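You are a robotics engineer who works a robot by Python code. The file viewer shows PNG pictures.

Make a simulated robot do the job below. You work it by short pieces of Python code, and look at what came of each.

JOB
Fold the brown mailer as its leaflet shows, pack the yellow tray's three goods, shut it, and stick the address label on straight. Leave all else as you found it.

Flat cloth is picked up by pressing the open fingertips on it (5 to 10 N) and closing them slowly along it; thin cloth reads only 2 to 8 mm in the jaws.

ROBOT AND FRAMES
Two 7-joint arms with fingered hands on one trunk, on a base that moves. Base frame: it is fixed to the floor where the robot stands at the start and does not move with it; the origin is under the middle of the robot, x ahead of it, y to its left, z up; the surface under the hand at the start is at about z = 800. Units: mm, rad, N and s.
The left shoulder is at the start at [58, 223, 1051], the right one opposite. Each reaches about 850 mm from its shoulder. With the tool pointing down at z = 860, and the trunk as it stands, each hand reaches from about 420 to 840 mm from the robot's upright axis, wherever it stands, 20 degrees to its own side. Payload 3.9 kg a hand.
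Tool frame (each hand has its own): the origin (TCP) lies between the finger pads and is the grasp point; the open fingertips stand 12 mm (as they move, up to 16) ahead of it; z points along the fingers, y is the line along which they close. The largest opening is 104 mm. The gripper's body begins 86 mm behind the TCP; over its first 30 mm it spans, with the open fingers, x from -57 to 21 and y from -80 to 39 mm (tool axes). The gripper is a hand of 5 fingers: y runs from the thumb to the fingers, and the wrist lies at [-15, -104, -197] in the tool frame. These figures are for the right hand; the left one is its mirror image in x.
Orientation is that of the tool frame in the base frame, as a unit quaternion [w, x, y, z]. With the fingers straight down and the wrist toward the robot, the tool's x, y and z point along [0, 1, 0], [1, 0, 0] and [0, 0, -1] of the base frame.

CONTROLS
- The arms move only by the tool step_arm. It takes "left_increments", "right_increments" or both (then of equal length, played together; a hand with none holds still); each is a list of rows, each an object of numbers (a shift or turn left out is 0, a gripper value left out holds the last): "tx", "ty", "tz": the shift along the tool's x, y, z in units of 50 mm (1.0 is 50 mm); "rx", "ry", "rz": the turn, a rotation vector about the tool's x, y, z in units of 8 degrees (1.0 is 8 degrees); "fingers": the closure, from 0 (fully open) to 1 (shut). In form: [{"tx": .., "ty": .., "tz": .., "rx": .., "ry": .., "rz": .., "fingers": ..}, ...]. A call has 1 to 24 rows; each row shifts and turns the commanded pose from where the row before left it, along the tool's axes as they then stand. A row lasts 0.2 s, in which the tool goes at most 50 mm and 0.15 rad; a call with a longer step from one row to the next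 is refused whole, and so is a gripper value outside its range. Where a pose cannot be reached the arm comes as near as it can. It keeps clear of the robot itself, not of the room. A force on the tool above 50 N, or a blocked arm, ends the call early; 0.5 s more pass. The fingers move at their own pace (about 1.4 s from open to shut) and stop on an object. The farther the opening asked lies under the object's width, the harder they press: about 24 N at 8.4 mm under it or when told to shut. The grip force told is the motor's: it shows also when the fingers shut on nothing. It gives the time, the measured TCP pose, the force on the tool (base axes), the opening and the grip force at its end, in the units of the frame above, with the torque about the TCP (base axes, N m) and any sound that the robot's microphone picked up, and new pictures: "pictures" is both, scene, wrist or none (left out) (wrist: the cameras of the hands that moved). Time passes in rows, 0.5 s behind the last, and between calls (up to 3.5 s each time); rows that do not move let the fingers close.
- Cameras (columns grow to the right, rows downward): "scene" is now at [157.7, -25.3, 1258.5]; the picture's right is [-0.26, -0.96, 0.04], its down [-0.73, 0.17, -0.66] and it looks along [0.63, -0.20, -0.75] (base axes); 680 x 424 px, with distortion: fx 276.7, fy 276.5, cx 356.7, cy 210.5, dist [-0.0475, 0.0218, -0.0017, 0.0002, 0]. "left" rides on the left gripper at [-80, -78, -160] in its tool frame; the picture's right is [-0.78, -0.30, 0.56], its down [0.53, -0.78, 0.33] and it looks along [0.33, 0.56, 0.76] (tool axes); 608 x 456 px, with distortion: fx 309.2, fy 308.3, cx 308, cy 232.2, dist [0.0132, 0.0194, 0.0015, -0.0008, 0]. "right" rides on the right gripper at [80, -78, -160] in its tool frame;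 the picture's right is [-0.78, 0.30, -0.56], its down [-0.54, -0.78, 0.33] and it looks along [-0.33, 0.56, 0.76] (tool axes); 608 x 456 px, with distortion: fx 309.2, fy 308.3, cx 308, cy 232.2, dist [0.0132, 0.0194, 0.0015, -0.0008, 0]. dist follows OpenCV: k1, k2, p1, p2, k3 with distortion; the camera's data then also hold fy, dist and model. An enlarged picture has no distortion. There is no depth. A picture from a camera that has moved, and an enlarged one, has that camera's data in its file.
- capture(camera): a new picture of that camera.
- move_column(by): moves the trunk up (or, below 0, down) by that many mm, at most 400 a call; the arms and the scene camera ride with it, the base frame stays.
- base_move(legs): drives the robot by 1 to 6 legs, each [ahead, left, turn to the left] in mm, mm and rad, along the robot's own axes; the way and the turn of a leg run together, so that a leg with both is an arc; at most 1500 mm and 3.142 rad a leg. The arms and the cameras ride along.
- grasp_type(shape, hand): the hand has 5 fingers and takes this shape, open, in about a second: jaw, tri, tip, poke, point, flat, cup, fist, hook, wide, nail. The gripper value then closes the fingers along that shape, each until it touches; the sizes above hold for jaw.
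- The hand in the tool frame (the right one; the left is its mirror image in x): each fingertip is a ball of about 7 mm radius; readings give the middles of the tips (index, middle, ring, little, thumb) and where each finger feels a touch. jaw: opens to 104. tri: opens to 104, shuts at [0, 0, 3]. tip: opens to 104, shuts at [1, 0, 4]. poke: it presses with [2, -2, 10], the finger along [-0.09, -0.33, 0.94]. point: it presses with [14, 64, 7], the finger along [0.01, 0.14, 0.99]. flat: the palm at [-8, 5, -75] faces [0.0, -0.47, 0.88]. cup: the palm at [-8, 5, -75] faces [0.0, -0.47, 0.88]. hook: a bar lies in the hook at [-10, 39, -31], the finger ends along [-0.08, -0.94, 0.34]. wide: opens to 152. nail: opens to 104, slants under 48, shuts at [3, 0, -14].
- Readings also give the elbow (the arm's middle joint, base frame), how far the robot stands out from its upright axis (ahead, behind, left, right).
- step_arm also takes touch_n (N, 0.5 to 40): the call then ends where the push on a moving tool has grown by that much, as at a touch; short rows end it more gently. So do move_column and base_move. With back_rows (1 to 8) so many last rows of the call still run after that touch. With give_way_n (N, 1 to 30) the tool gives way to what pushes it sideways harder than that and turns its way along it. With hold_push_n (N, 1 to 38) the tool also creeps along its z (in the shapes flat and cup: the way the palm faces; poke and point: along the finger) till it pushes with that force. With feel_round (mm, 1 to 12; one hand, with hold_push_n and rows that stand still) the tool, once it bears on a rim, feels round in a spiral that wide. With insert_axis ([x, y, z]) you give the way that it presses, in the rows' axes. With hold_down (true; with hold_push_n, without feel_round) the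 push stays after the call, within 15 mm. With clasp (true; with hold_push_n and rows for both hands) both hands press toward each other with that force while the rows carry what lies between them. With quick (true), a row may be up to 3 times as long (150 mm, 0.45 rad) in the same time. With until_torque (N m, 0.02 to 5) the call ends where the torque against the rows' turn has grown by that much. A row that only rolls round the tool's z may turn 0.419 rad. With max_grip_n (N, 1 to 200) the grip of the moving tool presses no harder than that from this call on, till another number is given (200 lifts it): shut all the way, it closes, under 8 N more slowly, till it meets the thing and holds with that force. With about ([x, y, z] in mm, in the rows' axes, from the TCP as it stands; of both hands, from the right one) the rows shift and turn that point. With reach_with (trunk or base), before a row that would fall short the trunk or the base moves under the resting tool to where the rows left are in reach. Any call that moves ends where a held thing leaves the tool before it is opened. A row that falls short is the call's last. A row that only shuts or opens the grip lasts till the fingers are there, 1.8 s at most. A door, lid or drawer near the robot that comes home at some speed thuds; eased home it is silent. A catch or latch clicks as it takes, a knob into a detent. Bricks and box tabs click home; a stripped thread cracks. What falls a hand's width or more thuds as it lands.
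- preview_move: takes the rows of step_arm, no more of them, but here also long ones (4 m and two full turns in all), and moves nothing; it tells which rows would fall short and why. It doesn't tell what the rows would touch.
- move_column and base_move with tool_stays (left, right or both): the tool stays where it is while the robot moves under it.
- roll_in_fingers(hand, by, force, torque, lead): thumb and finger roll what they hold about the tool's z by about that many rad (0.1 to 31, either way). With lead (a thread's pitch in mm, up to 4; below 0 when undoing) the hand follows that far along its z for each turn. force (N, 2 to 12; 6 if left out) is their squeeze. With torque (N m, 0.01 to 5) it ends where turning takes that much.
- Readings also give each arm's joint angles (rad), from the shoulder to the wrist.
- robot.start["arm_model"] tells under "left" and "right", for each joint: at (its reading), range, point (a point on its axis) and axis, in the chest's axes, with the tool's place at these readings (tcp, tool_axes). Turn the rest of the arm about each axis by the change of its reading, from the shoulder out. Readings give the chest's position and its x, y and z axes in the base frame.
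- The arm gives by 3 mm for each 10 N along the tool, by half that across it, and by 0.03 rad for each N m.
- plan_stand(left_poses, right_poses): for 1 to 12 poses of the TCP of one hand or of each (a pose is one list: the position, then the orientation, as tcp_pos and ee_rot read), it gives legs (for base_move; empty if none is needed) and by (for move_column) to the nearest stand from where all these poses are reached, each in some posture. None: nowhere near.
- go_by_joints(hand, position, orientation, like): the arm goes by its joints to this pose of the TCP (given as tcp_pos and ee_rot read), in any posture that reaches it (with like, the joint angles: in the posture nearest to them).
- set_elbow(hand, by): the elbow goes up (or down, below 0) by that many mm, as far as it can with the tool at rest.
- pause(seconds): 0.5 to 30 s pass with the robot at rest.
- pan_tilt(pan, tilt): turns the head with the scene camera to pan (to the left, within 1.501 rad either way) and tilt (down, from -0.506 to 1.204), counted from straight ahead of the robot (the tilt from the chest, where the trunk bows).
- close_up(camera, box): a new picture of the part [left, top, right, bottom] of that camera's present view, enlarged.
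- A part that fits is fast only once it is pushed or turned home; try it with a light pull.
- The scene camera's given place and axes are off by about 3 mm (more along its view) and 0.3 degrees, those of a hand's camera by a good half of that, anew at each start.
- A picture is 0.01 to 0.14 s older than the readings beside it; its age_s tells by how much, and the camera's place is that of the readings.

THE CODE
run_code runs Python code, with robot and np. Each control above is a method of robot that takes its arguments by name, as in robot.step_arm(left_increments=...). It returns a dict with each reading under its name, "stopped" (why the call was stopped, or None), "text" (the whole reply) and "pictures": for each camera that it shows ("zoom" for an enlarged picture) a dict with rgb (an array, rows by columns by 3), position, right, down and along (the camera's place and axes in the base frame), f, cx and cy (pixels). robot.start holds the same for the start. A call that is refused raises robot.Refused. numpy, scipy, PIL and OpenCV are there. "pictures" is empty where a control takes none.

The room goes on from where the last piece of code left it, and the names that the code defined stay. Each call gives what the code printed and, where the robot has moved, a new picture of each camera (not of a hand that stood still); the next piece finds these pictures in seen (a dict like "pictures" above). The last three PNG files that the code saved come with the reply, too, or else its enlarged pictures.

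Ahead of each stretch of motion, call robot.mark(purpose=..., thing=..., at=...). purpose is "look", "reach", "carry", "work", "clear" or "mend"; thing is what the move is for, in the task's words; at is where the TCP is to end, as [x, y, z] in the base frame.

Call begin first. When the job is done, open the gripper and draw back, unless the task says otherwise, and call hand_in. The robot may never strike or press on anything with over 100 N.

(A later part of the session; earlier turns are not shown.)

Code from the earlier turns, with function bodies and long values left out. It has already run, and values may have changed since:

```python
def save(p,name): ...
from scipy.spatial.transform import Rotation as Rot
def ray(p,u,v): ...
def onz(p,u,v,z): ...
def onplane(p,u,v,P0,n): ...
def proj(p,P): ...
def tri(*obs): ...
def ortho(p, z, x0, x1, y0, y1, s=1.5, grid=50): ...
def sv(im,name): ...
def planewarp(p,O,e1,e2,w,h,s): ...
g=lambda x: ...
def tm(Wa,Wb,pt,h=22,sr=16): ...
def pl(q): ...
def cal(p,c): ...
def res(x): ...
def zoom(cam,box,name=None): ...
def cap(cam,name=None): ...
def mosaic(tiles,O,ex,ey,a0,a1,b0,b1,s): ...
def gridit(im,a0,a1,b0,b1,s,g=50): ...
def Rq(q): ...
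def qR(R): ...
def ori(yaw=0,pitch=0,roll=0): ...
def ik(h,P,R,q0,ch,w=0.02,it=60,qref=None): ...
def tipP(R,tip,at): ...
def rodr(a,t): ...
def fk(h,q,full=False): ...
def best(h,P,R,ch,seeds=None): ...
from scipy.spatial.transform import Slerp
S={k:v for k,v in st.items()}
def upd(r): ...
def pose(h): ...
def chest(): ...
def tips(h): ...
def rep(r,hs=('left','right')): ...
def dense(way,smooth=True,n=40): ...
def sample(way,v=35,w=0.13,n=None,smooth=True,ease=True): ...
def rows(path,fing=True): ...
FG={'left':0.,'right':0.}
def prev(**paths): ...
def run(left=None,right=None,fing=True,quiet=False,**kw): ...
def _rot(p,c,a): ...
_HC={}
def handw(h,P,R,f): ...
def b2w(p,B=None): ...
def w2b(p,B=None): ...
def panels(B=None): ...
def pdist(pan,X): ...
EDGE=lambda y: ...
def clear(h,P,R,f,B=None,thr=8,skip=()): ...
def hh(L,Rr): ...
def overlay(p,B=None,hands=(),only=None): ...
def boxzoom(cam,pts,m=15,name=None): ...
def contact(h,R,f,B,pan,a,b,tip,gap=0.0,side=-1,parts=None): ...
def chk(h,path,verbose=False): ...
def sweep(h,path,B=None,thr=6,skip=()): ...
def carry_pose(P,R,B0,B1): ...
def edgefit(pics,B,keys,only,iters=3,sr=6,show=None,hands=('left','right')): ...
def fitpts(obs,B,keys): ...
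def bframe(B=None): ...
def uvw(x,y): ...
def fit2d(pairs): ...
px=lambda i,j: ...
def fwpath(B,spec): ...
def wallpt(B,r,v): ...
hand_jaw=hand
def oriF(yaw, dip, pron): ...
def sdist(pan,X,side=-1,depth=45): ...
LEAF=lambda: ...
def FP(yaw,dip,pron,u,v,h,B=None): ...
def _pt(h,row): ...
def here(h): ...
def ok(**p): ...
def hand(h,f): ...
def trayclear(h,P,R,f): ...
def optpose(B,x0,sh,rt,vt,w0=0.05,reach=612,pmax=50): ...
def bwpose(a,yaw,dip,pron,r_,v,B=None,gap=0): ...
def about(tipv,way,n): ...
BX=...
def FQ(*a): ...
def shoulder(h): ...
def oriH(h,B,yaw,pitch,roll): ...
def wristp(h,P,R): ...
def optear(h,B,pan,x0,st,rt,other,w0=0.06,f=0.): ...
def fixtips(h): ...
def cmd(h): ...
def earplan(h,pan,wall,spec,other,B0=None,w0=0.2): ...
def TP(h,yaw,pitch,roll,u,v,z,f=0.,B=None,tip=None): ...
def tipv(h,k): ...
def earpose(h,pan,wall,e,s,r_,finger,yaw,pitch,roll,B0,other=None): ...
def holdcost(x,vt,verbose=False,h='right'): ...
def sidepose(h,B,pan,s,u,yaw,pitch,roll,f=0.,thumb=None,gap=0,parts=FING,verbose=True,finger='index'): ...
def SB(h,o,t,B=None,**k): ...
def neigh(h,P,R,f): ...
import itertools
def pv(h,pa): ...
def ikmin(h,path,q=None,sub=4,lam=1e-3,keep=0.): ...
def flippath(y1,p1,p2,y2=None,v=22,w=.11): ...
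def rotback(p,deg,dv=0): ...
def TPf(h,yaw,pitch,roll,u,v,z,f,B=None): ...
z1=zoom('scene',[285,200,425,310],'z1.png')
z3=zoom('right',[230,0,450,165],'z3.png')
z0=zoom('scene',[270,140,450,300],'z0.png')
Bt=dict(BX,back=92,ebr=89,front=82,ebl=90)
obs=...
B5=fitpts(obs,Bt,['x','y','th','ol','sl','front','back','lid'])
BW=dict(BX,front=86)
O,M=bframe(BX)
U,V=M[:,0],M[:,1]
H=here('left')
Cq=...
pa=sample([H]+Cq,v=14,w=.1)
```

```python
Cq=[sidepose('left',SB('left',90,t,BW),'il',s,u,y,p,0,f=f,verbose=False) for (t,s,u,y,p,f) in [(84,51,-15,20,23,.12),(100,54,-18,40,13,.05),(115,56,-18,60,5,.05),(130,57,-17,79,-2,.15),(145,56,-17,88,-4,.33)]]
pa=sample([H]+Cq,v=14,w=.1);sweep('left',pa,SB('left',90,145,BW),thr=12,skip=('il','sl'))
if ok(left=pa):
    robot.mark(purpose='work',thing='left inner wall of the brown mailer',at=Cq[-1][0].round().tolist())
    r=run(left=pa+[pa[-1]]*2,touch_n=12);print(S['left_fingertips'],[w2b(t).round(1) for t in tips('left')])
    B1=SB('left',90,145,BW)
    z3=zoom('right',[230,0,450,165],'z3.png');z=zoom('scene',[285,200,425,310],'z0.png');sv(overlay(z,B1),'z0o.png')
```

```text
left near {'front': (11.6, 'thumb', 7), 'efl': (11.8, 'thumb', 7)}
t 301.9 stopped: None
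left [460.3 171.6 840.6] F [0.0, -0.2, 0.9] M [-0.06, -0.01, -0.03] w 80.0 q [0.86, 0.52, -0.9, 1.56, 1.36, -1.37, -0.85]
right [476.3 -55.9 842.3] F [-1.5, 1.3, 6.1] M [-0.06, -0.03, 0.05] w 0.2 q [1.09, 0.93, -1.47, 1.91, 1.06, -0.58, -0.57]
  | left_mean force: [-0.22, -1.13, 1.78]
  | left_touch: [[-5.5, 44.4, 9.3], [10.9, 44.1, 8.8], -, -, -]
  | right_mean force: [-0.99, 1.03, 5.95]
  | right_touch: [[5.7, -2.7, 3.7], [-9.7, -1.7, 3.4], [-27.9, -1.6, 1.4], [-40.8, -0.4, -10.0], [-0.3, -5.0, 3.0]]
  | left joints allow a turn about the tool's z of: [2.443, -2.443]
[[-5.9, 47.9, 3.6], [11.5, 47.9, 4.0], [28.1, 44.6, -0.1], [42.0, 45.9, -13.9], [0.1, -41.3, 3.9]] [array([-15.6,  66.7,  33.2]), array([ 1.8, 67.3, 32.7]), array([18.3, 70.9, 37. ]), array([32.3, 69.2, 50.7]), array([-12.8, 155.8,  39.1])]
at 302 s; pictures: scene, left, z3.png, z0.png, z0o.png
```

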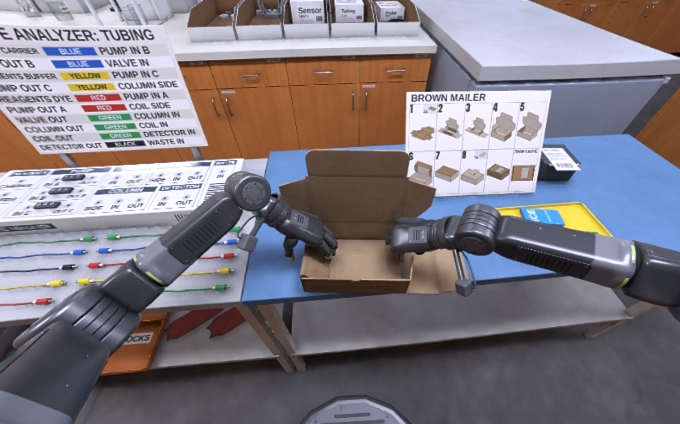

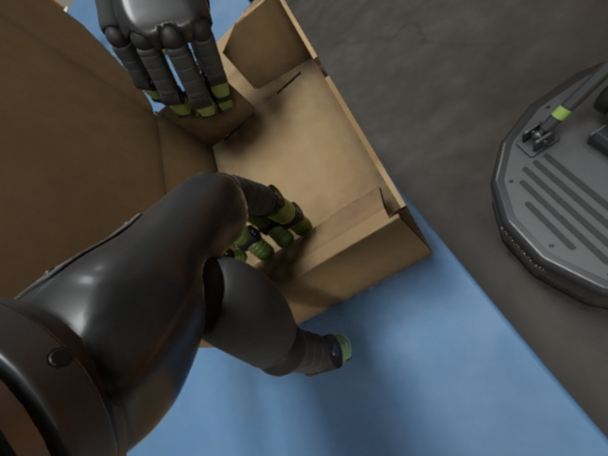

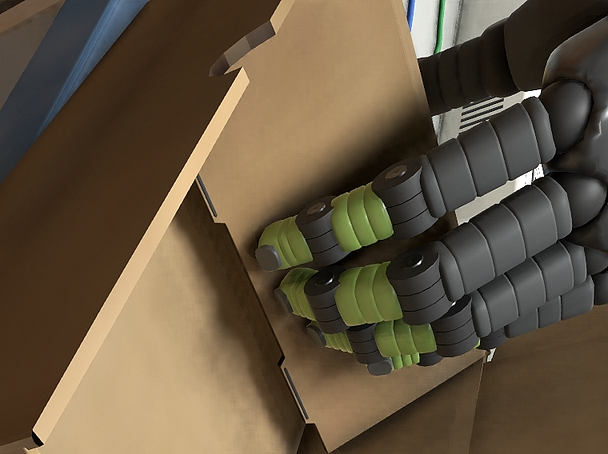

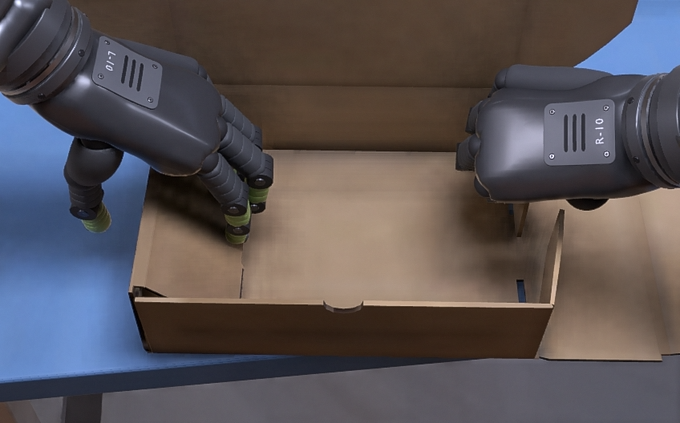

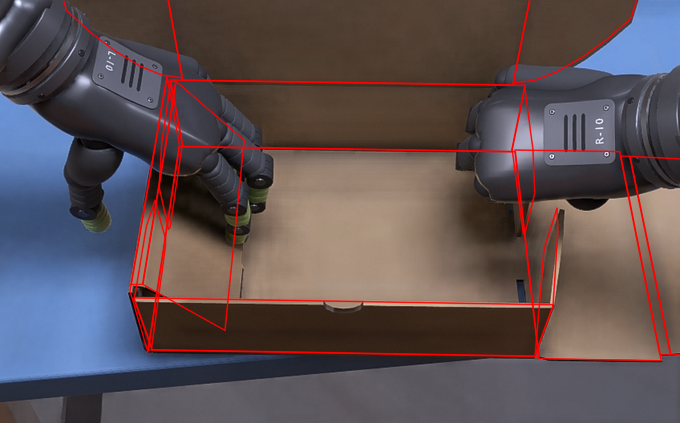

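```python
H=here('left');print(w2b(H[0]))
R9=oriH('left',BX,90,0,0);R8=oriH('left',BX,89,-2,0)
W=[(b2w([-11,106,34]),R8,.55),(b2w([-11,108,29.5]),R9,.73),(b2w([-11,112,27.5]),R9,.84),(b2w([-11,114.5,27]),R9,.92),(b2w([-11,114.5,27]),R9,1.)]
for w in W: print(w2b(w[0]+w[1]@[10,59-52*w[2],4]).round(1),w2b(w[0]+w[1]@[0,-60+52*w[2],2]).round(1))
pa=[H]+sample([H,W[0]],n=2,ease=False)[1:]+sample([W[0],W[1]],n=2,ease=False)[1:]+sample(W[1:3],n=2,ease=False)[1:]+sample(W[2:4],n=2,ease=False)[1:]+[W[4]]*3
if ok(left=pa):
    robot.mark(purpose='work',thing='left inner wall and its tabs',at=W[-1][0].round().tolist())
    r=run(left=pa,max_grip_n=20);print(S['left_fingertips'],[w2b(t).round(1) for t in tips('left')])
    z3=zoom('right',[230,0,450,165],'z3.png');z=zoom('scene',[285,200,425,310],'z0.png')
```

```text
[-12.3 113.5  40.4]
[-0.5 75.9 28.9] [-11.5 137.4  33.1]
[-1.  87.  25.5] [-11.  130.   27.5]
[-1.  96.7 23.5] [-11.  128.3  25.5]
[ -1.  103.3  23. ] [-11.  126.7  25. ]
[ -1.  107.5  23. ] [-11.  122.5  25. ]
t 307.8 stopped: None
left [460.2 171.9 827.6] F [1.7, -1.8, 0.4] M [-0.08, 0.0, -0.05] w 28.3 q [0.82, 0.53, -0.87, 1.51, 1.43, -1.34, -0.97]
right [476.6 -56.2 842.4] F [-1.7, 0.5, 6.0] M [-0.09, -0.07, 0.06] w 0.2 q [1.09, 0.93, -1.47, 1.92, 1.06, -0.58, -0.57]
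  | left_mean force: [0.59, -1.63, 0.07]
  | left_touch: [[-5.9, 20.2, 5.6], [11.6, 21.3, 5.6], [27.1, 19.2, 2.6], -, [-1.3, -4.7, 1.2]]
  | right_mean force: [-1.15, 0.66, 6.32]
  | right_touch: [[5.6, -3.6, 4.1], [-10.8, -1.7, 3.0], [-27.3, -2.6, 1.0], [-41.8, -1.4, -10.0], [-0.3, -4.8, 3.1]]
  | left joints allow a turn about the tool's z of: [2.269, -2.618]
[[-4.7, 24.9, 4.1], [10.8, 25.1, 3.4], [27.5, 24.6, 0.5], [42.8, 22.1, -12.3], [-0.6, -9.7, 0.6]] [array([-16.3,  89.8,  23. ]), array([-0.8, 89.5, 23.7]), array([15.9, 90. , 26.5]), array([31.2, 92.5, 39.3]), array([-12.1, 124.4,  26.5])]
at 308 s; pictures: scene, left, z3.png, z0.png
```

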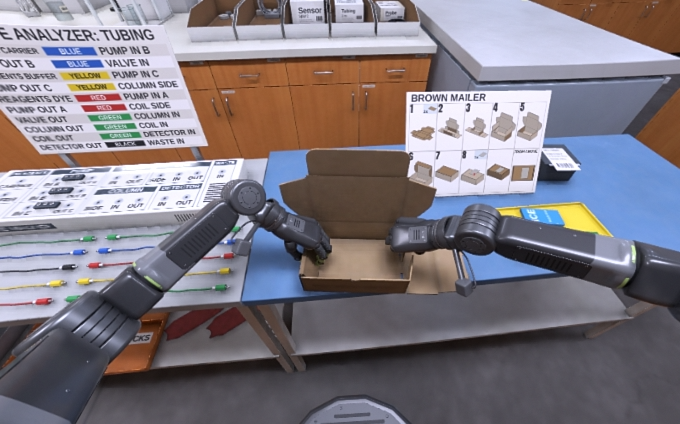

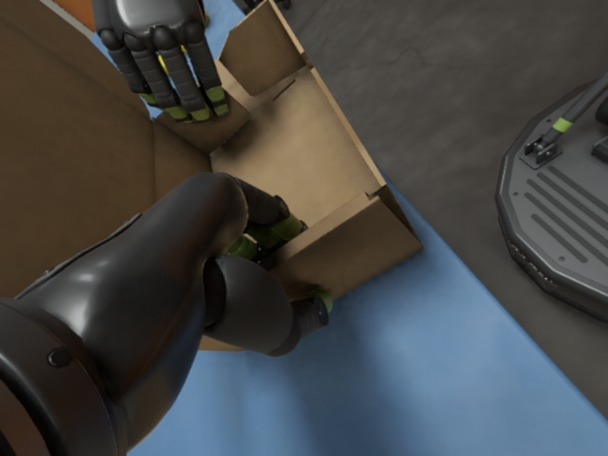

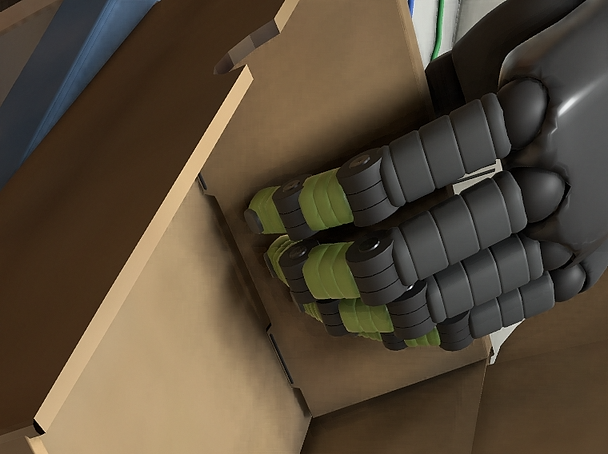

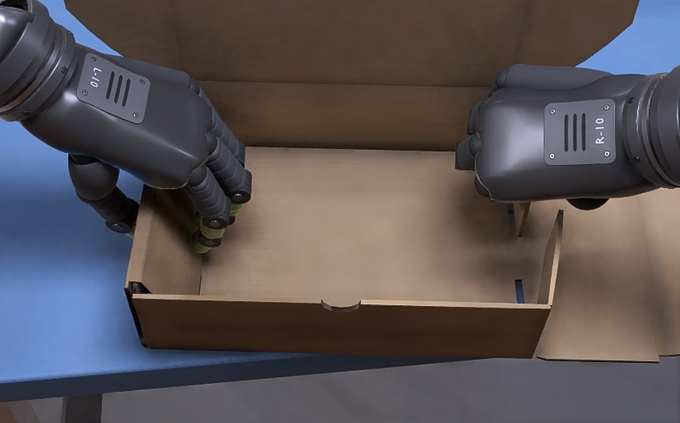

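```python
r=robot.pause(seconds=0.6);upd(r);print(r['text'])
z3=zoom('right',[285,55,365,160],'z3.png');z1=zoom('scene',[292,262,342,302],'z1.png');z2=zoom('left',[340,170,440,260],'z2.png')
```

```text
t: 308.7
left_tcp_pos: [459.7, 171.8, 827.8]
left_ee_rot: [0.0, 0.999, -0.035, -0.001]
left_contact_force: [-0.1, -0.2, -0.6]
left_mean force: [0.71, -0.16, 0.29]
left_moment: [-0.08, 0.0, -0.06]
left_grip_width: 27.6
left_finger_force: 20.3
left_shape: jaw
left_fingertips: [[-5.3, 23.7, 3.6], [10.8, 25.1, 3.4], [27.5, 24.6, 0.5], [42.8, 22.1, -12.3], [-0.6, -9.7, 0.6]]
left_touch: [[-5.7, 20.0, 5.2], [11.4, 20.2, 4.7], [26.4, 18.9, 0.5], -, [-1.5, -5.8, 1.7]]
left_joint angles: [0.822, 0.527, -0.874, 1.511, 1.426, -1.342, -0.97]
left_elbow: [243.3, 456.1, 995.2]
right_tcp_pos: [476.6, -56.0, 842.4]
right_ee_rot: [0.247, 0.049, 0.968, -0.003]
right_contact_force: [-1.5, 1.4, 6.8]
right_mean force: [-1.32, 0.7, 6.27]
right_moment: [-0.08, -0.06, 0.01]
right_grip_width: 0.2
right_finger_force: 15.9
right_shape: jaw
right_fingertips: [[7.2, 2.5, 4.2], [-10.7, 4.2, 3.2], [-27.1, 4.2, 1.2], [-42.2, 1.9, -12.9], [-0.5, -10.4, 3.2]]
right_touch: [[6.1, -2.8, 3.8], [-9.3, -1.3, 3.1], [-27.6, -2.5, 0.7], [-41.4, -1.5, -10.0], [-0.2, -5.1, 3.3]]
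right_joint angles: [1.089, 0.934, -1.473, 1.913, 1.063, -0.576, -0.567]
right_elbow: [209.6, -392.3, 1087.5]
trunk travel left (down, up): [-303.0, 88.0]
robot x, y, heading: [5.7, 78.6, 0.001]
stands out: [530.0, 366.0, 455.0, 543.0]
chest position: [-13.6, 78.9, 1188.8]
chest axes: [[0.9995, 0.0016, -0.0303], [-0.0016, 1.0, 0.0002], [0.0303, -0.0002, 0.9995]]
head pan, tilt: [-0.049, 0.801]
at 309 s; pictures: scene, z3.png, z1.png, z2.png
```

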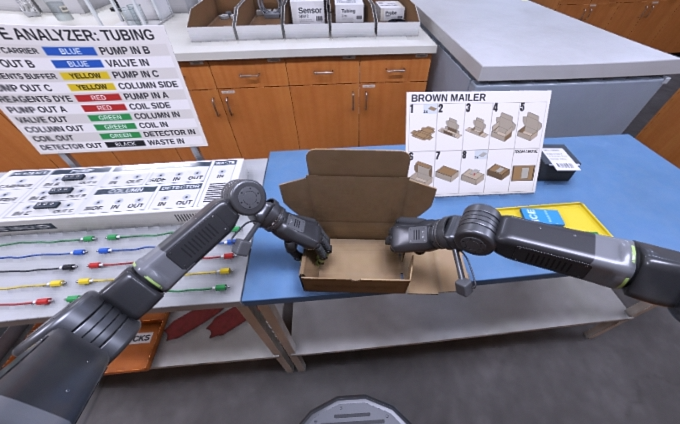

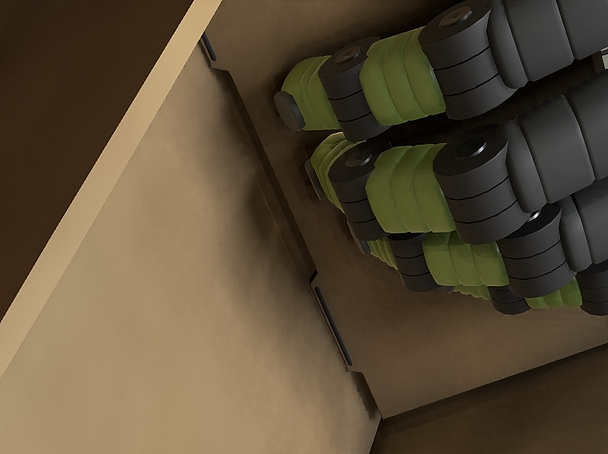

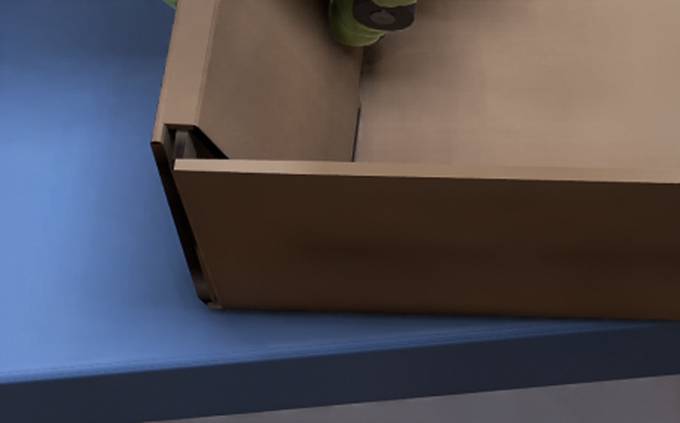

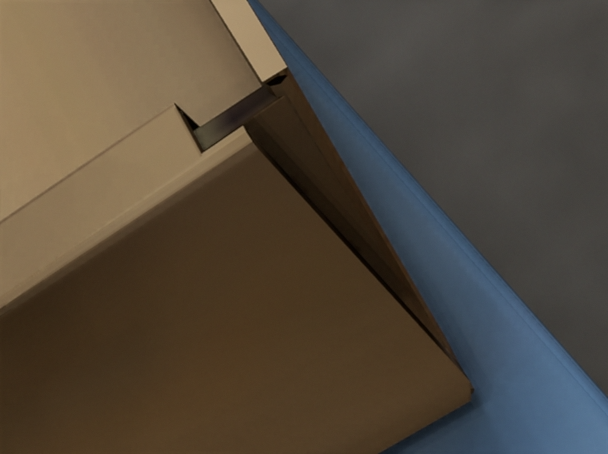

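```python
print([w2b(onz(z3,u,v,803.1)).round(1) for u,v in[(311,287),(347,371),(210,66)]])
H=here('left');tp=np.array([0,-6,2.])
R1=oriH('left',BX,90,7,0);C=H[0]+H[1]@tp
E=(C-R1@tp+[0,0,0.5],R1,1.)
pa=about(tp,[H,E],5)+[E]*3
if ok(left=pa):
    r=run(left=pa,max_grip_n=200);print(S['left_finger_force'],S['left_fingertips'],[w2b(t).round(1) for t in tips('left')])
    z3=zoom('right',[285,55,365,160],'z3.png');z1=zoom('scene',[285,200,425,310],'z1.png')
```

```text
[array([29.4, 92.5,  2.6]), array([54.3, 91.5,  2.6]), array([-27.7,  91.8,   2.6])]
t 310.4 stopped: None
left [459.6 172.3 827.7] F [-1.4, 3.2, -0.4] M [0.04, 0.06, -0.07] w 16.4 q [0.77, 0.55, -0.81, 1.48, 1.52, -1.31, -1.07]
right [477.5 -58.  841.8] F [-0.2, -0.8, 6.5] M [-0.02, 0.01, -0.05] w 0.2 q [1.09, 0.94, -1.47, 1.91, 1.05, -0.57, -0.56]
  | left_mean force: [-0.75, 2.72, -0.32]
  | left_touch: [[-5.1, 11.9, 3.4], [11.2, 12.9, 1.8], [27.5, 11.9, -1.5], [41.8, 13.9, -12.2], [-0.8, 3.7, 0.7]]
  | right_mean force: [0.67, -1.27, 6.35]
  | right_touch: [[7.1, -3.1, 3.9], [-9.1, -2.7, 1.8], [-27.2, -4.4, -0.3], -, [-0.6, -5.8, 3.0]]
  | left joints allow a turn about the tool's z of: [2.269, -2.618]
24.2 [[-4.2, 16.7, 2.4], [10.6, 16.6, 2.5], [27.0, 18.0, -1.0], [42.0, 19.0, -11.9], [-2.6, -2.1, -0.9]] [array([-16.4,  98.2,  26.8]), array([-1.6, 98.2, 26.6]), array([14.9, 97.3, 30.2]), array([29.9, 97.6, 41. ]), array([-14.8, 117.2,  27.9])]
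at 310 s; pictures: scene, left, z3.png, z1.png
```

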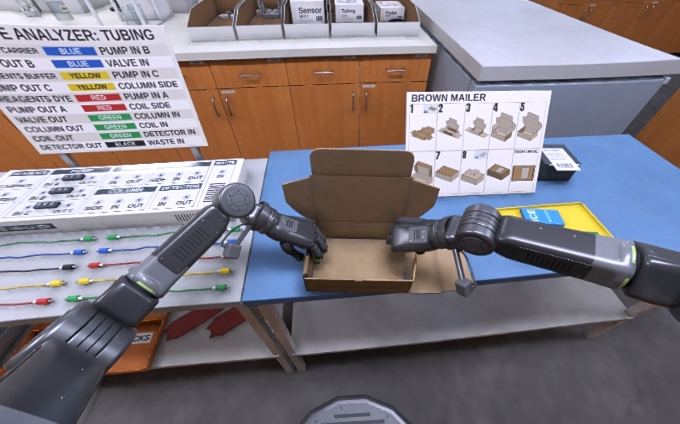

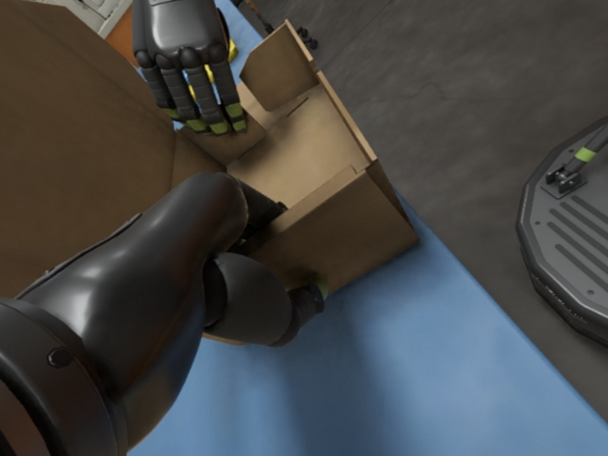

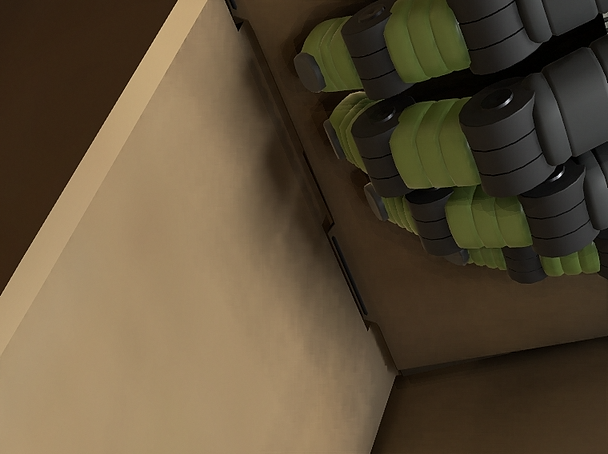

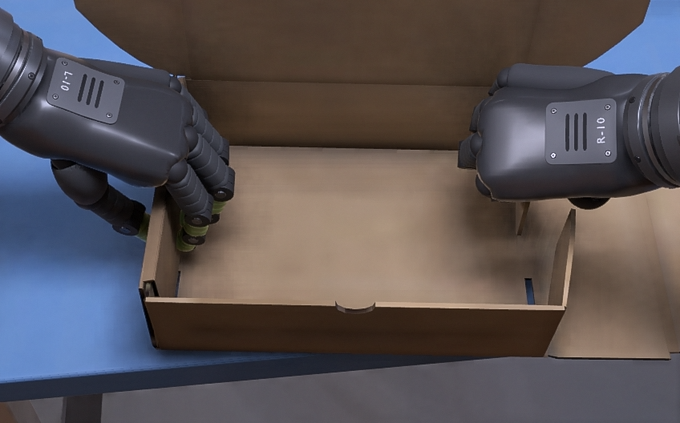

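```python
H=here('left');tp=np.array([0,3,1.])
R1=oriH('left',BX,90,-2,0);C=H[0]+H[1]@tp
E=(C-R1@tp+[0,0,-3]+V*1.0,R1,1.)
pa=about(tp,[H,E],6)+[E]*2
if ok(left=pa):
    r=run(left=pa,touch_n=20);print(r['text'][-600:]);print(S['left_finger_force'],S['left_fingertips'],[w2b(t).round(1) for t in tips('left')])
    z3=zoom('right',[285,55,365,160],'z3.png');z1=zoom('scene',[285,200,425,310],'z1.png')
```

```text
t 312.3 stopped: None
left [459. 172. 826.] F [-0.7, 2.0, 0.5] M [-0.08, 0.01, -0.03] w 15.2 q [0.83, 0.52, -0.89, 1.52, 1.4, -1.36, -0.95]
right [477.5 -57.9 841.6] F [0.0, -1.3, 5.8] M [0.0, -0.01, -0.05] w 0.2 q [1.09, 0.93, -1.47, 1.91, 1.05, -0.57, -0.56]
  | left_mean force: [-0.77, 2.31, -0.28]
  | left_touch: [[-4.7, 11.3, 3.7], [11.0, 11.2, 3.1], [26.7, 11.9, -0.2], -, [-1.1, 1.9, -0.4]]
  | right_mean force: [0.44, -1.51, 5.77]
  | right_touch: [[6.8, -2.7, 3.5], [-10.1, -2.8, 3.1], [-27.0, -3.6, 0.0], -, [0.3, -6.1, 2.8]]
  | left joints allow a turn about the tool's z of: [2.269, -2.618]
0.4], [-42.8, 3.0, -11.7], [-1.0, -11.0, 3.4]]
right_touch: [[6.8, -2.7, 3.5], [-10.1, -2.8, 3.1], [-27.0, -3.6, 0.0], -, [0.3, -6.1, 2.8]]
right_joint angles: [1.087, 0.934, -1.471, 1.913, 1.054, -0.574, -0.562]
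right_elbow: [211.7, -395.8, 1085.5]
left joints allow a turn about the tool's z of: [2.269, -2.618]
trunk travel left (down, up): [-303.0, 88.0]
robot x, y, heading: [5.7, 78.6, 0.001]
stands out: [530.0, 366.0, 453.0, 544.0]
chest position: [-13.4, 79.1, 1188.8]
chest axes: [[0.9995, 0.0016, -0.0304], [-0.0016, 1.0, 0.0001], [0.0304, -0.0001, 0.9995]]
head pan, tilt: [-0.049, 0.801]
24.2 [[-4.2, 16.7, 2.4], [10.5, 15.9, 3.2], [26.0, 16.9, -0.5], [42.1, 18.5, -11.1], [-0.9, -3.2, 0.2]] [array([-17. ,  98.1,  22.5]), array([-2.3, 98.9, 21.7]), array([13.2, 97.7, 25.3]), array([29.4, 95.7, 35.8]), array([-13.6, 117.9,  25.4])]
at 312 s; pictures: scene, left, z3.png, z1.png
```

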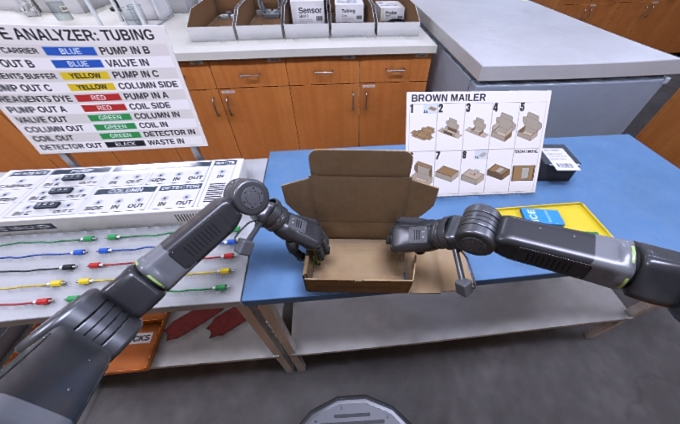

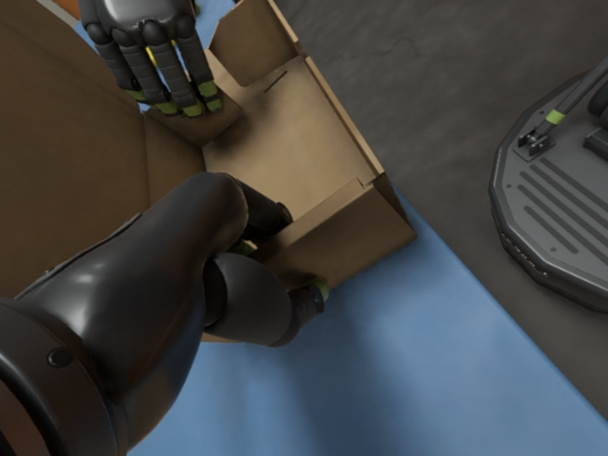

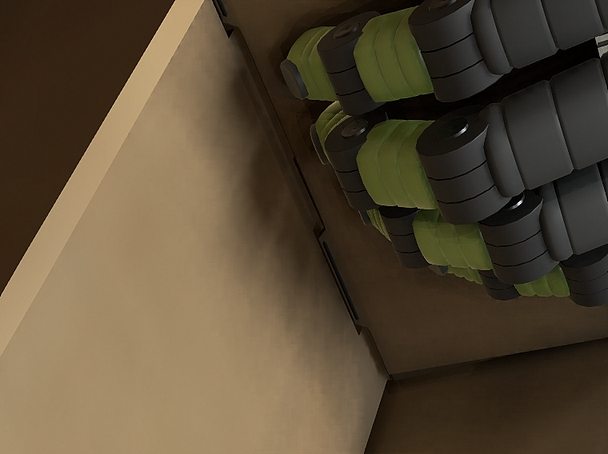

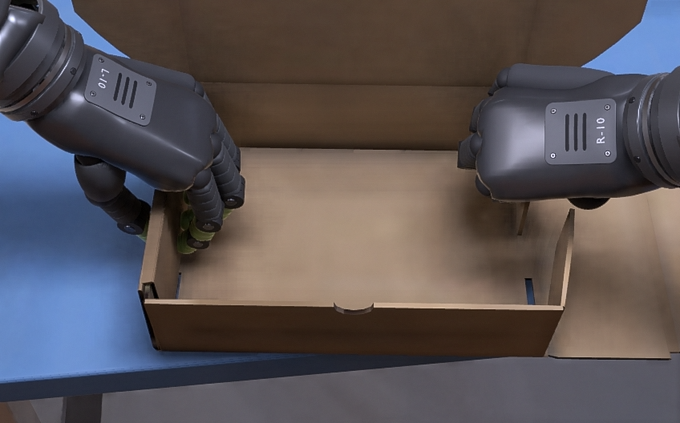

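```python
H=here('left')
E=(H[0]+[0,0,-7],H[1],1.)
pa=sample([H,E],n=6,ease=False)+[E]*2
r=run(left=pa,touch_n=18);print(S['left_finger_force'],S['left_fingertips'],[w2b(t).round(1) for t in tips('left')])
z3=zoom('right',[285,55,365,160],'z3.png');z1=zoom('scene',[295,262,345,302],'z1.png');z2=zoom('left',[325,155,425,250],'z2.png')
```

```text
t 314.1 stopped: None
left [459.2 171.9 824.5] F [-2.6, 2.6, 9.9] M [-0.15, -0.02, -0.05] w 15.7 q [0.83, 0.52, -0.89, 1.51, 1.4, -1.35, -0.96]
right [477.1 -58.3 841.6] F [1.8, -1.0, 5.3] M [-0.04, -0.02, -0.02] w 0.2 q [1.09, 0.93, -1.47, 1.91, 1.06, -0.57, -0.56]
  | left_mean force: [-3.01, 2.1, 10.56]
  | left_touch: [[-4.7, 11.2, 3.7], [11.2, 11.9, 3.5], [28.3, 11.3, -0.9], -, [-1.1, 1.7, 0.0]]
  | right_mean force: [1.56, -0.97, 4.3]
  | right_touch: [[6.3, -3.0, 4.2], [-9.9, -3.9, 1.8], [-27.0, -4.1, -0.8], -, [0.7, -6.5, 3.1]]
  | left joints allow a turn about the tool's z of: [2.269, -2.618]
24.6 [[-4.2, 16.7, 2.4], [10.5, 15.9, 3.2], [27.9, 16.2, -0.5], [41.6, 16.9, -12.6], [-0.9, -3.2, 0.2]] [array([-16.8,  98. ,  21.1]), array([-2.1, 98.8, 20.3]), array([15.3, 98.3, 24. ]), array([29. , 97.3, 36.1]), array([-13.4, 117.8,  23.9])]
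at 314 s; pictures: scene, z3.png, z1.png, z2.png
```

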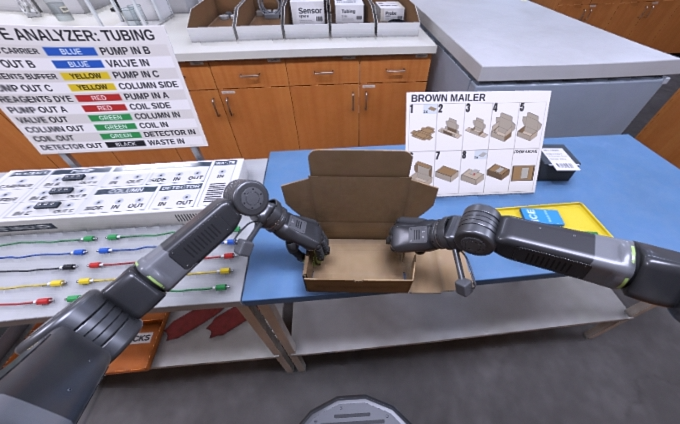

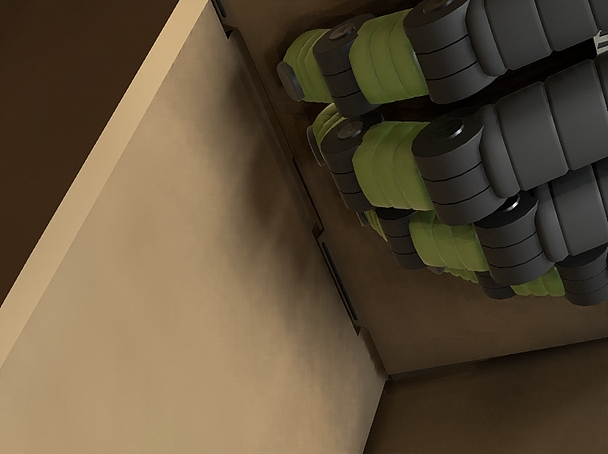

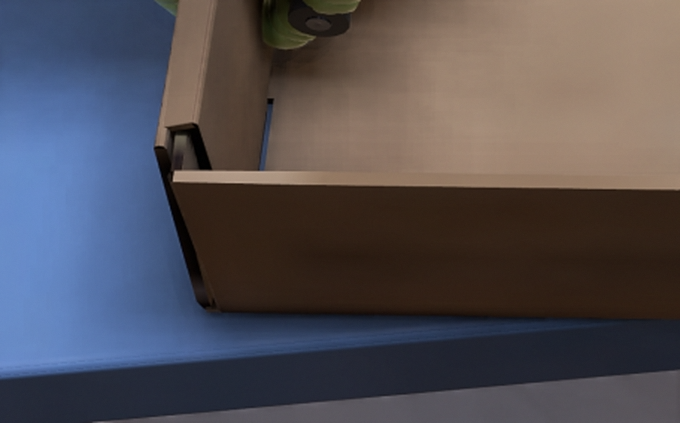

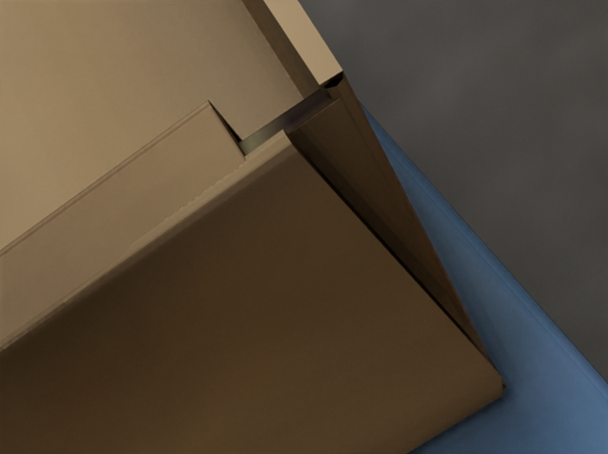

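```python
z0=zoom('scene',[285,200,425,310],'z0.png')
obs=[(z1,'front',72.5,-115.5,0,174,176),(z1,'front',0,-115.5,-1.3,222,311),(z1,'ol',73.5,78,0,160,148),(z1,'il',0,74,0,196,127),(z2,'front',72.5,-115.5,0,333,79),(z2,'ol',73.5,78,-1.3,283,133),(z2,'il',0,74,-1.3,209,102),(z2,'ol',0,78,-1.3,503,387),
(z0,'front',72.5,115.5,0,561,309),(z0,'orr',73.5,-78,1.5,669,359),(z0,'front',0,115.5,-1.3,546,356)]
B1=dict(BX,sl=80,il=100,front=83)
B6=fitpts(obs,B1,['x','y','th','ol','front'])
sv(overlay(z0,B6),'z0o.png');sv(overlay(z2,B6,only=['ol','sl','il','front','efl']),'z2o.png');sv(overlay(z1,B6,only=['ol','sl','il','front','efl']),'z1o.png')
print([w2b(t,B6).round(1) for t in tips('left')])
```

```text
{'x': np.float64(463.4), 'y': np.float64(49.9), 'th': np.float64(-3.7), 'ol': np.float64(90.5), 'front': np.float64(83.9)} res mm [ 0.6  0.5  0.6  0.6  2.3 -0.2  1.8  0.   1.5  2.6  1.6  3.   0.9  1.5  2.6  2.9  2.9 -0.6  2.2 -0.7 -0.1  0.6]
[array([-16.4, 104.9,  21.1]), array([ -1.7, 105.6,  20.3]), array([ 15.7, 105.1,  24. ]), array([ 29.4, 104. ,  36.1]), array([-13. , 124.7,  23.9])]
at 314 s; pictures: z0o.png, z2o.png, z1o.png
```

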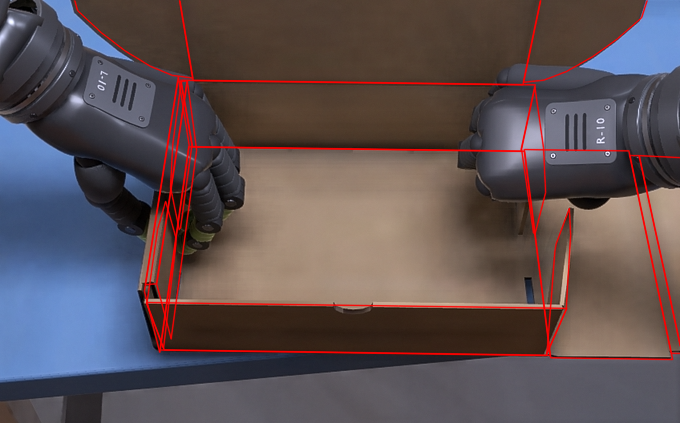

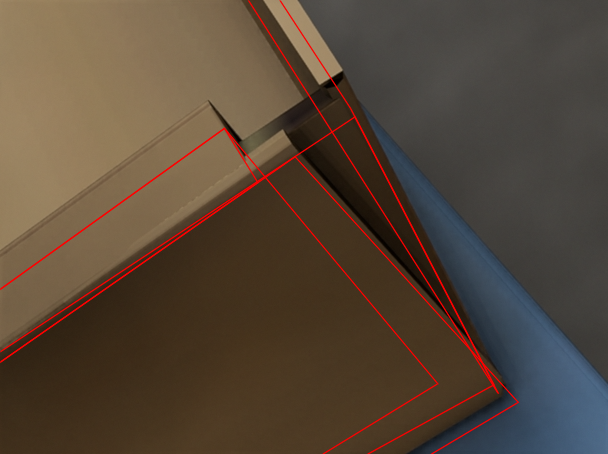

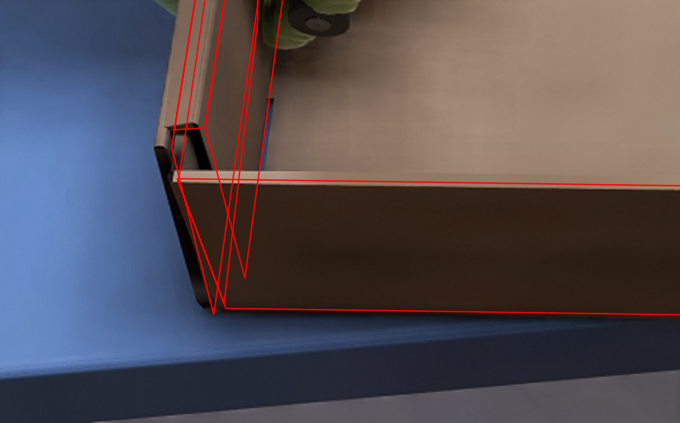

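```python
BX.update(B6);BX.update(ol=90,sl=85,il=95,efl=90,ebl=90,ebr=88,efr=82);O,M=bframe(BX);U,V=M[:,0],M[:,1]
HL=(*pose('left')[:2],0.88)
TH=np.array([0,-8,3.])
def TT(h,yaw,pitch,roll,u,v,z,f=1.,tip=TH,B=None):
    R=oriH(h,B or BX,yaw,pitch,roll);return (b2w([u,v,z],B)-R@tip,R,f)
ch=chest();q0=np.array(S['right_joint angles'])
for yaw,pitch,roll in itertools.product([10,25,40,55],[20,32],[0,15,30]):
    p=TT('right',yaw,pitch,roll,-63,113,83.5)
    q,ep,er,mg,el=ik('right',p[0],p[1],q0,ch,it=50)
    tz=[round(w2b(p[0]+p[1]@np.array(t,float))[2]-83.5,1) for t in[(6,7,4),(-11,7,4),(-27,8,0)]]
    print(yaw,pitch,roll,hh(HL,p),tz,{k:v for k,v in clear('right',*p,BX,thr=3).items() if v[1]!='thumb' or k=='front'},round(mg,2),q.round(1).tolist(),el.round())
```

```text
10 20 0 (-3, 'palm', 'middle') [np.float64(4.2), np.float64(4.2), np.float64(8.3)] {} 0.36 [0.4, -0.0, -1.1, 2.0, -0.5, -1.6, 0.9] [ 159. -112.  889.]
10 20 15 (-5, 'palm', 'middle') [np.float64(5.7), np.float64(1.5), np.float64(1.6)] {} 0.47 [0.4, 0.1, -1.0, 2.0, -0.2, -1.4, 1.1] [ 167. -170.  893.]
10 20 30 (-9, 'palm', 'middle') [np.float64(7.1), np.float64(-0.9), np.float64(-4.8)] {} 0.44 [0.4, 0.3, -0.9, 2.1, -0.1, -1.1, 1.1] [ 143. -208.  888.]
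10 32 0 (6, 'palm', 'ring') [np.float64(7.1), np.float64(7.1), np.float64(11.0)] {} 0.4 [0.3, -0.0, -1.1, 2.0, -0.7, -1.4, 0.9] [ 121. -124.  874.]
10 32 15 (2, 'palm', 'ring') [np.float64(8.4), np.float64(4.7), np.float64(5.0)] {} 0.46 [0.3, 0.1, -1.0, 2.0, -0.5, -1.1, 1.0] [ 110. -167.  872.]
10 32 30 (-2, 'index', 'ring') [np.float64(9.8), np.float64(2.6), np.float64(-0.8)] {'front': (2.5, 'thumb')} 0.45 [0.2, 0.2, -0.8, 2.1, -0.3, -0.8, 1.0] [  81. -191.  868.]
25 20 0 (-6, 'palm', 'ring') [np.float64(4.2), np.float64(4.2), np.float64(8.3)] {} 0.49 [0.6, 0.1, -1.1, 2.0, -0.2, -1.4, 0.9] [ 201. -173.  912.]
25 20 15 (-12, 'palm', 'ring') [np.float64(5.7), np.float64(1.5), np.float64(1.6)] {} 0.46 [0.6, 0.3, -1.1, 2.1, 0.1, -1.2, 0.9] [ 196. -218.  918.]
25 20 30 (-17, 'palm', 'ring') [np.float64(7.1), np.float64(-0.9), np.float64(-4.8)] {'efl': (0.9, 'middle'), 'ol': (2.0, 'middle'), 'sl': (-0.9, 'middle'), 'il': (-0.4, 'middle')} 0.5 [0.5, 0.4, -1.0, 2.0, 0.3, -0.9, 0.9] [ 180. -251.  920.]
25 32 0 (0, 'palm', 'ring') [np.float64(7.1), np.float64(7.1), np.float64(11.0)] {} 0.46 [0.4, 0.2, -1.1, 2.0, -0.5, -1.2, 0.8] [ 140. -175.  882.]
25 32 15 (-6, 'palm', 'ring') [np.float64(8.4), np.float64(4.7), np.float64(5.0)] {} 0.44 [0.3, 0.3, -1.0, 2.1, -0.2, -0.9, 0.8] [ 131. -211.  885.]
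25 32 30 (-13, 'palm', 'ring') [np.float64(9.8), np.float64(2.6), np.float64(-0.8)] {'front': (2.2, 'thumb')} 0.49 [0.3, 0.3, -0.9, 2.0, 0.1, -0.6, 0.8] [ 124. -239.  890.]
40 20 0 (-10, 'palm', 'ring') [np.float64(4.2), np.float64(4.2), np.float64(8.3)] {} 0.47 [0.7, 0.3, -1.2, 2.0, 0.1, -1.2, 0.7] [ 224. -218.  938.]
40 20 15 (-17, 'palm', 'ring') [np.float64(5.7), np.float64(1.5), np.float64(1.6)] {} 0.51 [0.7, 0.4, -1.1, 2.0, 0.4, -0.9, 0.8] [ 221. -253.  949.]
40 20 30 (-18, 'palm', 'middle') [np.float64(7.1), np.float64(-0.9), np.float64(-4.8)] {'efl': (1.4, 'middle'), 'ol': (-0.1, 'middle'), 'sl': (-2.2, 'ring'), 'il': (-1.9, 'ring')} 0.61 [0.7, 0.5, -1.1, 1.9, 0.7, -0.6, 0.7] [ 223. -281.  967.]
40 32 0 (-5, 'index', 'little') [np.float64(7.1), np.float64(7.1), np.float64(11.0)] {} 0.44 [0.4, 0.3, -1.0, 2.1, -0.1, -1.0, 0.7] [ 160. -221.  899.]
40 32 15 (-11, 'palm', 'ring') [np.float64(8.4), np.float64(4.7), np.float64(5.0)] {} 0.49 [0.5, 0.4, -1.0, 2.0, 0.2, -0.7, 0.6] [ 167. -255.  914.]
40 32 30 (-19, 'palm', 'ring') [np.float64(9.8), np.float64(2.6), np.float64(-0.8)] {'front': (2.9, 'thumb'), 'il': (0.3, 'ring')} 0.6 [0.6, 0.5, -1.0, 1.9, 0.7, -0.4, 0.5] [ 185. -284.  939.]
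55 20 0 (-16, 'palm', 'little') [np.float64(4.2), np.float64(4.2), np.float64(8.3)] {} 0.51 [0.8, 0.4, -1.2, 2.0, 0.4, -1.0, 0.5] [ 241. -250.  966.]
55 20 15 (-20, 'palm', 'ring') [np.float64(5.7), np.float64(1.5), np.float64(1.6)] {} 0.62 [0.9, 0.5, -1.2, 1.9, 0.8, -0.7, 0.4] [ 250. -274.  989.]
55 20 30 (-19, 'palm', 'little') [np.float64(7.1), np.float64(-0.9), np.float64(-4.8)] {'efl': (-1.2, 'ring'), 'ol': (-2.6, 'ring'), 'sl': (-4.6, 'ring'), 'il': (-4.1, 'ring')} 0.78 [0.9, 0.5, -1.3, 1.7, 1.4, -0.5, 0.1] [ 260. -286. 1010.]
55 32 0 (-13, 'palm', 'little') [np.float64(7.1), np.float64(7.1), np.float64(11.0)] {} 0.48 [0.6, 0.4, -1.1, 2.0, 0.2, -0.7, 0.5] [ 189. -261.  930.]
55 32 15 (-17, 'palm', 'little') [np.float64(8.4), np.float64(4.7), np.float64(5.0)] {} 0.6 [0.7, 0.5, -1.1, 1.9, 0.7, -0.5, 0.3] [ 214. -288.  963.]
55 32 30 (-21, 'palm', 'ring') [np.float64(9.8), np.float64(2.6), np.float64(-0.8)] {'ol': (0.3, 'ring'), 'sl': (-0.5, 'ring'), 'il': (-0.2, 'ring')} 0.77 [0.8, 0.5, -1.2, 1.7, 1.6, -0.4, -0.3] [ 234. -296.  988.]
at 314 s; pictures: none, as the robot has not moved
```

```python
PT=np.array([14,63,0.])
def hand_point(h,P,R):
    sp=[];nm=[]
    def chain(pts,rs,name):
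        for i in range(len(pts)-1):
            n=max(2,int(np.linalg.norm(np.subtract(pts[i+1],pts[i]))/5))
            for t in np.linspace(0,1,n+1): sp.append([*(np.array(pts[i])*(1-t)+np.array(pts[i+1])*t),rs[i]*(1-t)+rs[i+1]*t]);nm.append(name)
    chain([(8,30,-76),(12,53,-42),(14,63,0)],[11,10,7],'index')
    for x in(-12,-30,-47): chain([(x,30,-78),(x,30,-25),(x,0,-25)],[11,12,12],'folded')
    chain([(5,-25,-92),(15,-25,-55),(12,0,-25)],[18,15,12],'thumb')
    s0,n0=hand_jaw('right',0.);m=np.isin(n0,['palm','wrist','cam'])
    return np.r_[np.array(sp),s0[m]],np.r_[np.array(nm),n0[m]]
sp,nm=hand_point('right',0,0);_HC[('right',-2)]=(sp,nm);sl_=sp.copy();sl_[:,0]*=-1;_HC[('left',-2)]=(sl_,nm)
PF0=TT('right',22,28,0,-105,82,64,-2,PT);PF1=TT('right',22,28,0,-84,84,62,-2,PT);PP0=TT('right',22,14,0,-54,113,90,-2,PT)
for p in(PF0,PF1,PP0):
    q,ep,er,mg,el=ik('right',p[0],p[1],q0,ch,it=50);print(hh(HL,p),clear('right',*p,BX,thr=10),round(mg,2),q.round(1).tolist(),el.round())
HR=here('right');print(w2b(HR[0]))
Rm=oriH('right',BX,65,15,15)
Up=(b2w([-25,-85,120]),Rm,.4)
way=[HR,(HR[0]+[0,0,2],HR[1],.62),(HR[0]-HR[1][:,2]*32+[0,0,10],HR[1],.5),(b2w([-8,-110,105]),Slerp([0,1],Rot.from_matrix([HR[1],Rm]))(.5).as_matrix(),.45),Up]
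pr=[HR,(HR[0]+[0,0,1],HR[1],.6),(HR[0]+[0,0,2],HR[1],.6)]+sample(way[1:],v=30,w=.12)[1:];print(len(pr));sweep('right',pr[2:],BX,thr=12)
p2=sample([(Up[0],Up[1],-2),(b2w([-130,0,105]),oriH('right',BX,35,25,5),-2),PF0],v=35,w=.12);sweep('right',p2,BX,thr=15)
ok(right=pr+p2[1:]+[PF1,PP0])
```

```text
(69, 'index', 'index') {} 0.28 [-0.0, 0.3, -1.1, 2.2, -0.7, -1.1, 0.9] [  23. -227.  870.]
(48, 'index', 'index') {'front': (-7.0, 'index')} 0.32 [0.0, 0.3, -1.0, 2.2, -0.6, -1.1, 0.9] [  39. -225.  870.]
(22, 'palm', 'index') {'efl': (9.3, 'index'), 'ol': (8.3, 'index'), 'sl': (7.0, 'index'), 'il': (7.0, 'index')} 0.34 [0.5, 0.2, -1.1, 2.2, -0.2, -1.6, 0.8] [ 166. -185.  894.]
[  19.5 -106.4   38.4]
13
right near {'ebr': (9.7, 'thumb', 0)}
right near {'front': (13.6, 'index', 8)}
at 314 s; pictures: scene
```

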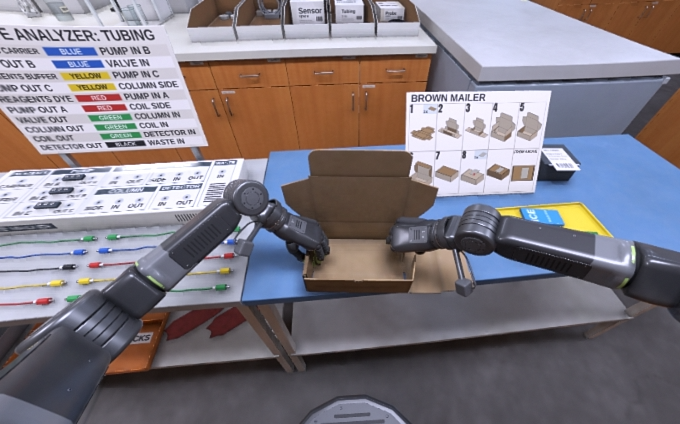

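```python
robot.mark(purpose='reach',thing='front wall of the brown mailer, left end',at=PF0[0].round().tolist())
r=run(right=pr,quiet=True);print(r['stopped'])
r=upd(robot.grasp_type(shape='point',hand='right'));FG['right']=0.
H=here('right')
p2=sample([(H[0],H[1],0),(b2w([-130,0,105]),oriH('right',BX,35,25,5),0),(PF0[0],PF0[1],0)],v=35,w=.12)
if ok(right=p2):
    r=run(right=p2,fing=False);print(S['right_fingertips'],w2b(tips('right')[0]))
    z2=zoom('left',[325,125,465,250],'z2.png');z0=zoom('scene',[285,200,425,330],'z0.png')
```

```text
None
t 321.7 stopped: None
left [459.5 171.3 824.8] F [1.2, -0.4, 8.7] M [-0.1, 0.0, -0.13] w 13.9 q [0.83, 0.52, -0.89, 1.51, 1.4, -1.35, -0.96]
right [315.6 107.8 835.4] F [0.6, 0.3, -0.3] M [-0.01, 0.02, 0.0] w 0.0 q [0.33, 0.42, -1.39, 2.24, -0.65, -1.36, 1.14]
  | left_touch: [[-6.3, 10.8, 3.7], [10.1, 10.4, 2.6], [27.3, 10.7, -2.0], [41.9, 10.8, -12.6], [-1.3, 2.0, 0.8]]
  | right joints allow a turn about the tool's z of: [0.873, -2.094]
[[13.4, 63.2, 0.2], [-10.6, -6.4, -58.6], [-25.6, -9.9, -62.1], [-36.2, -9.8, -65.5], [18.4, 30.6, -26.4]] [-104.7   81.9   64.3]
at 322 s; pictures: scene, right, z2.png, z0.png
```

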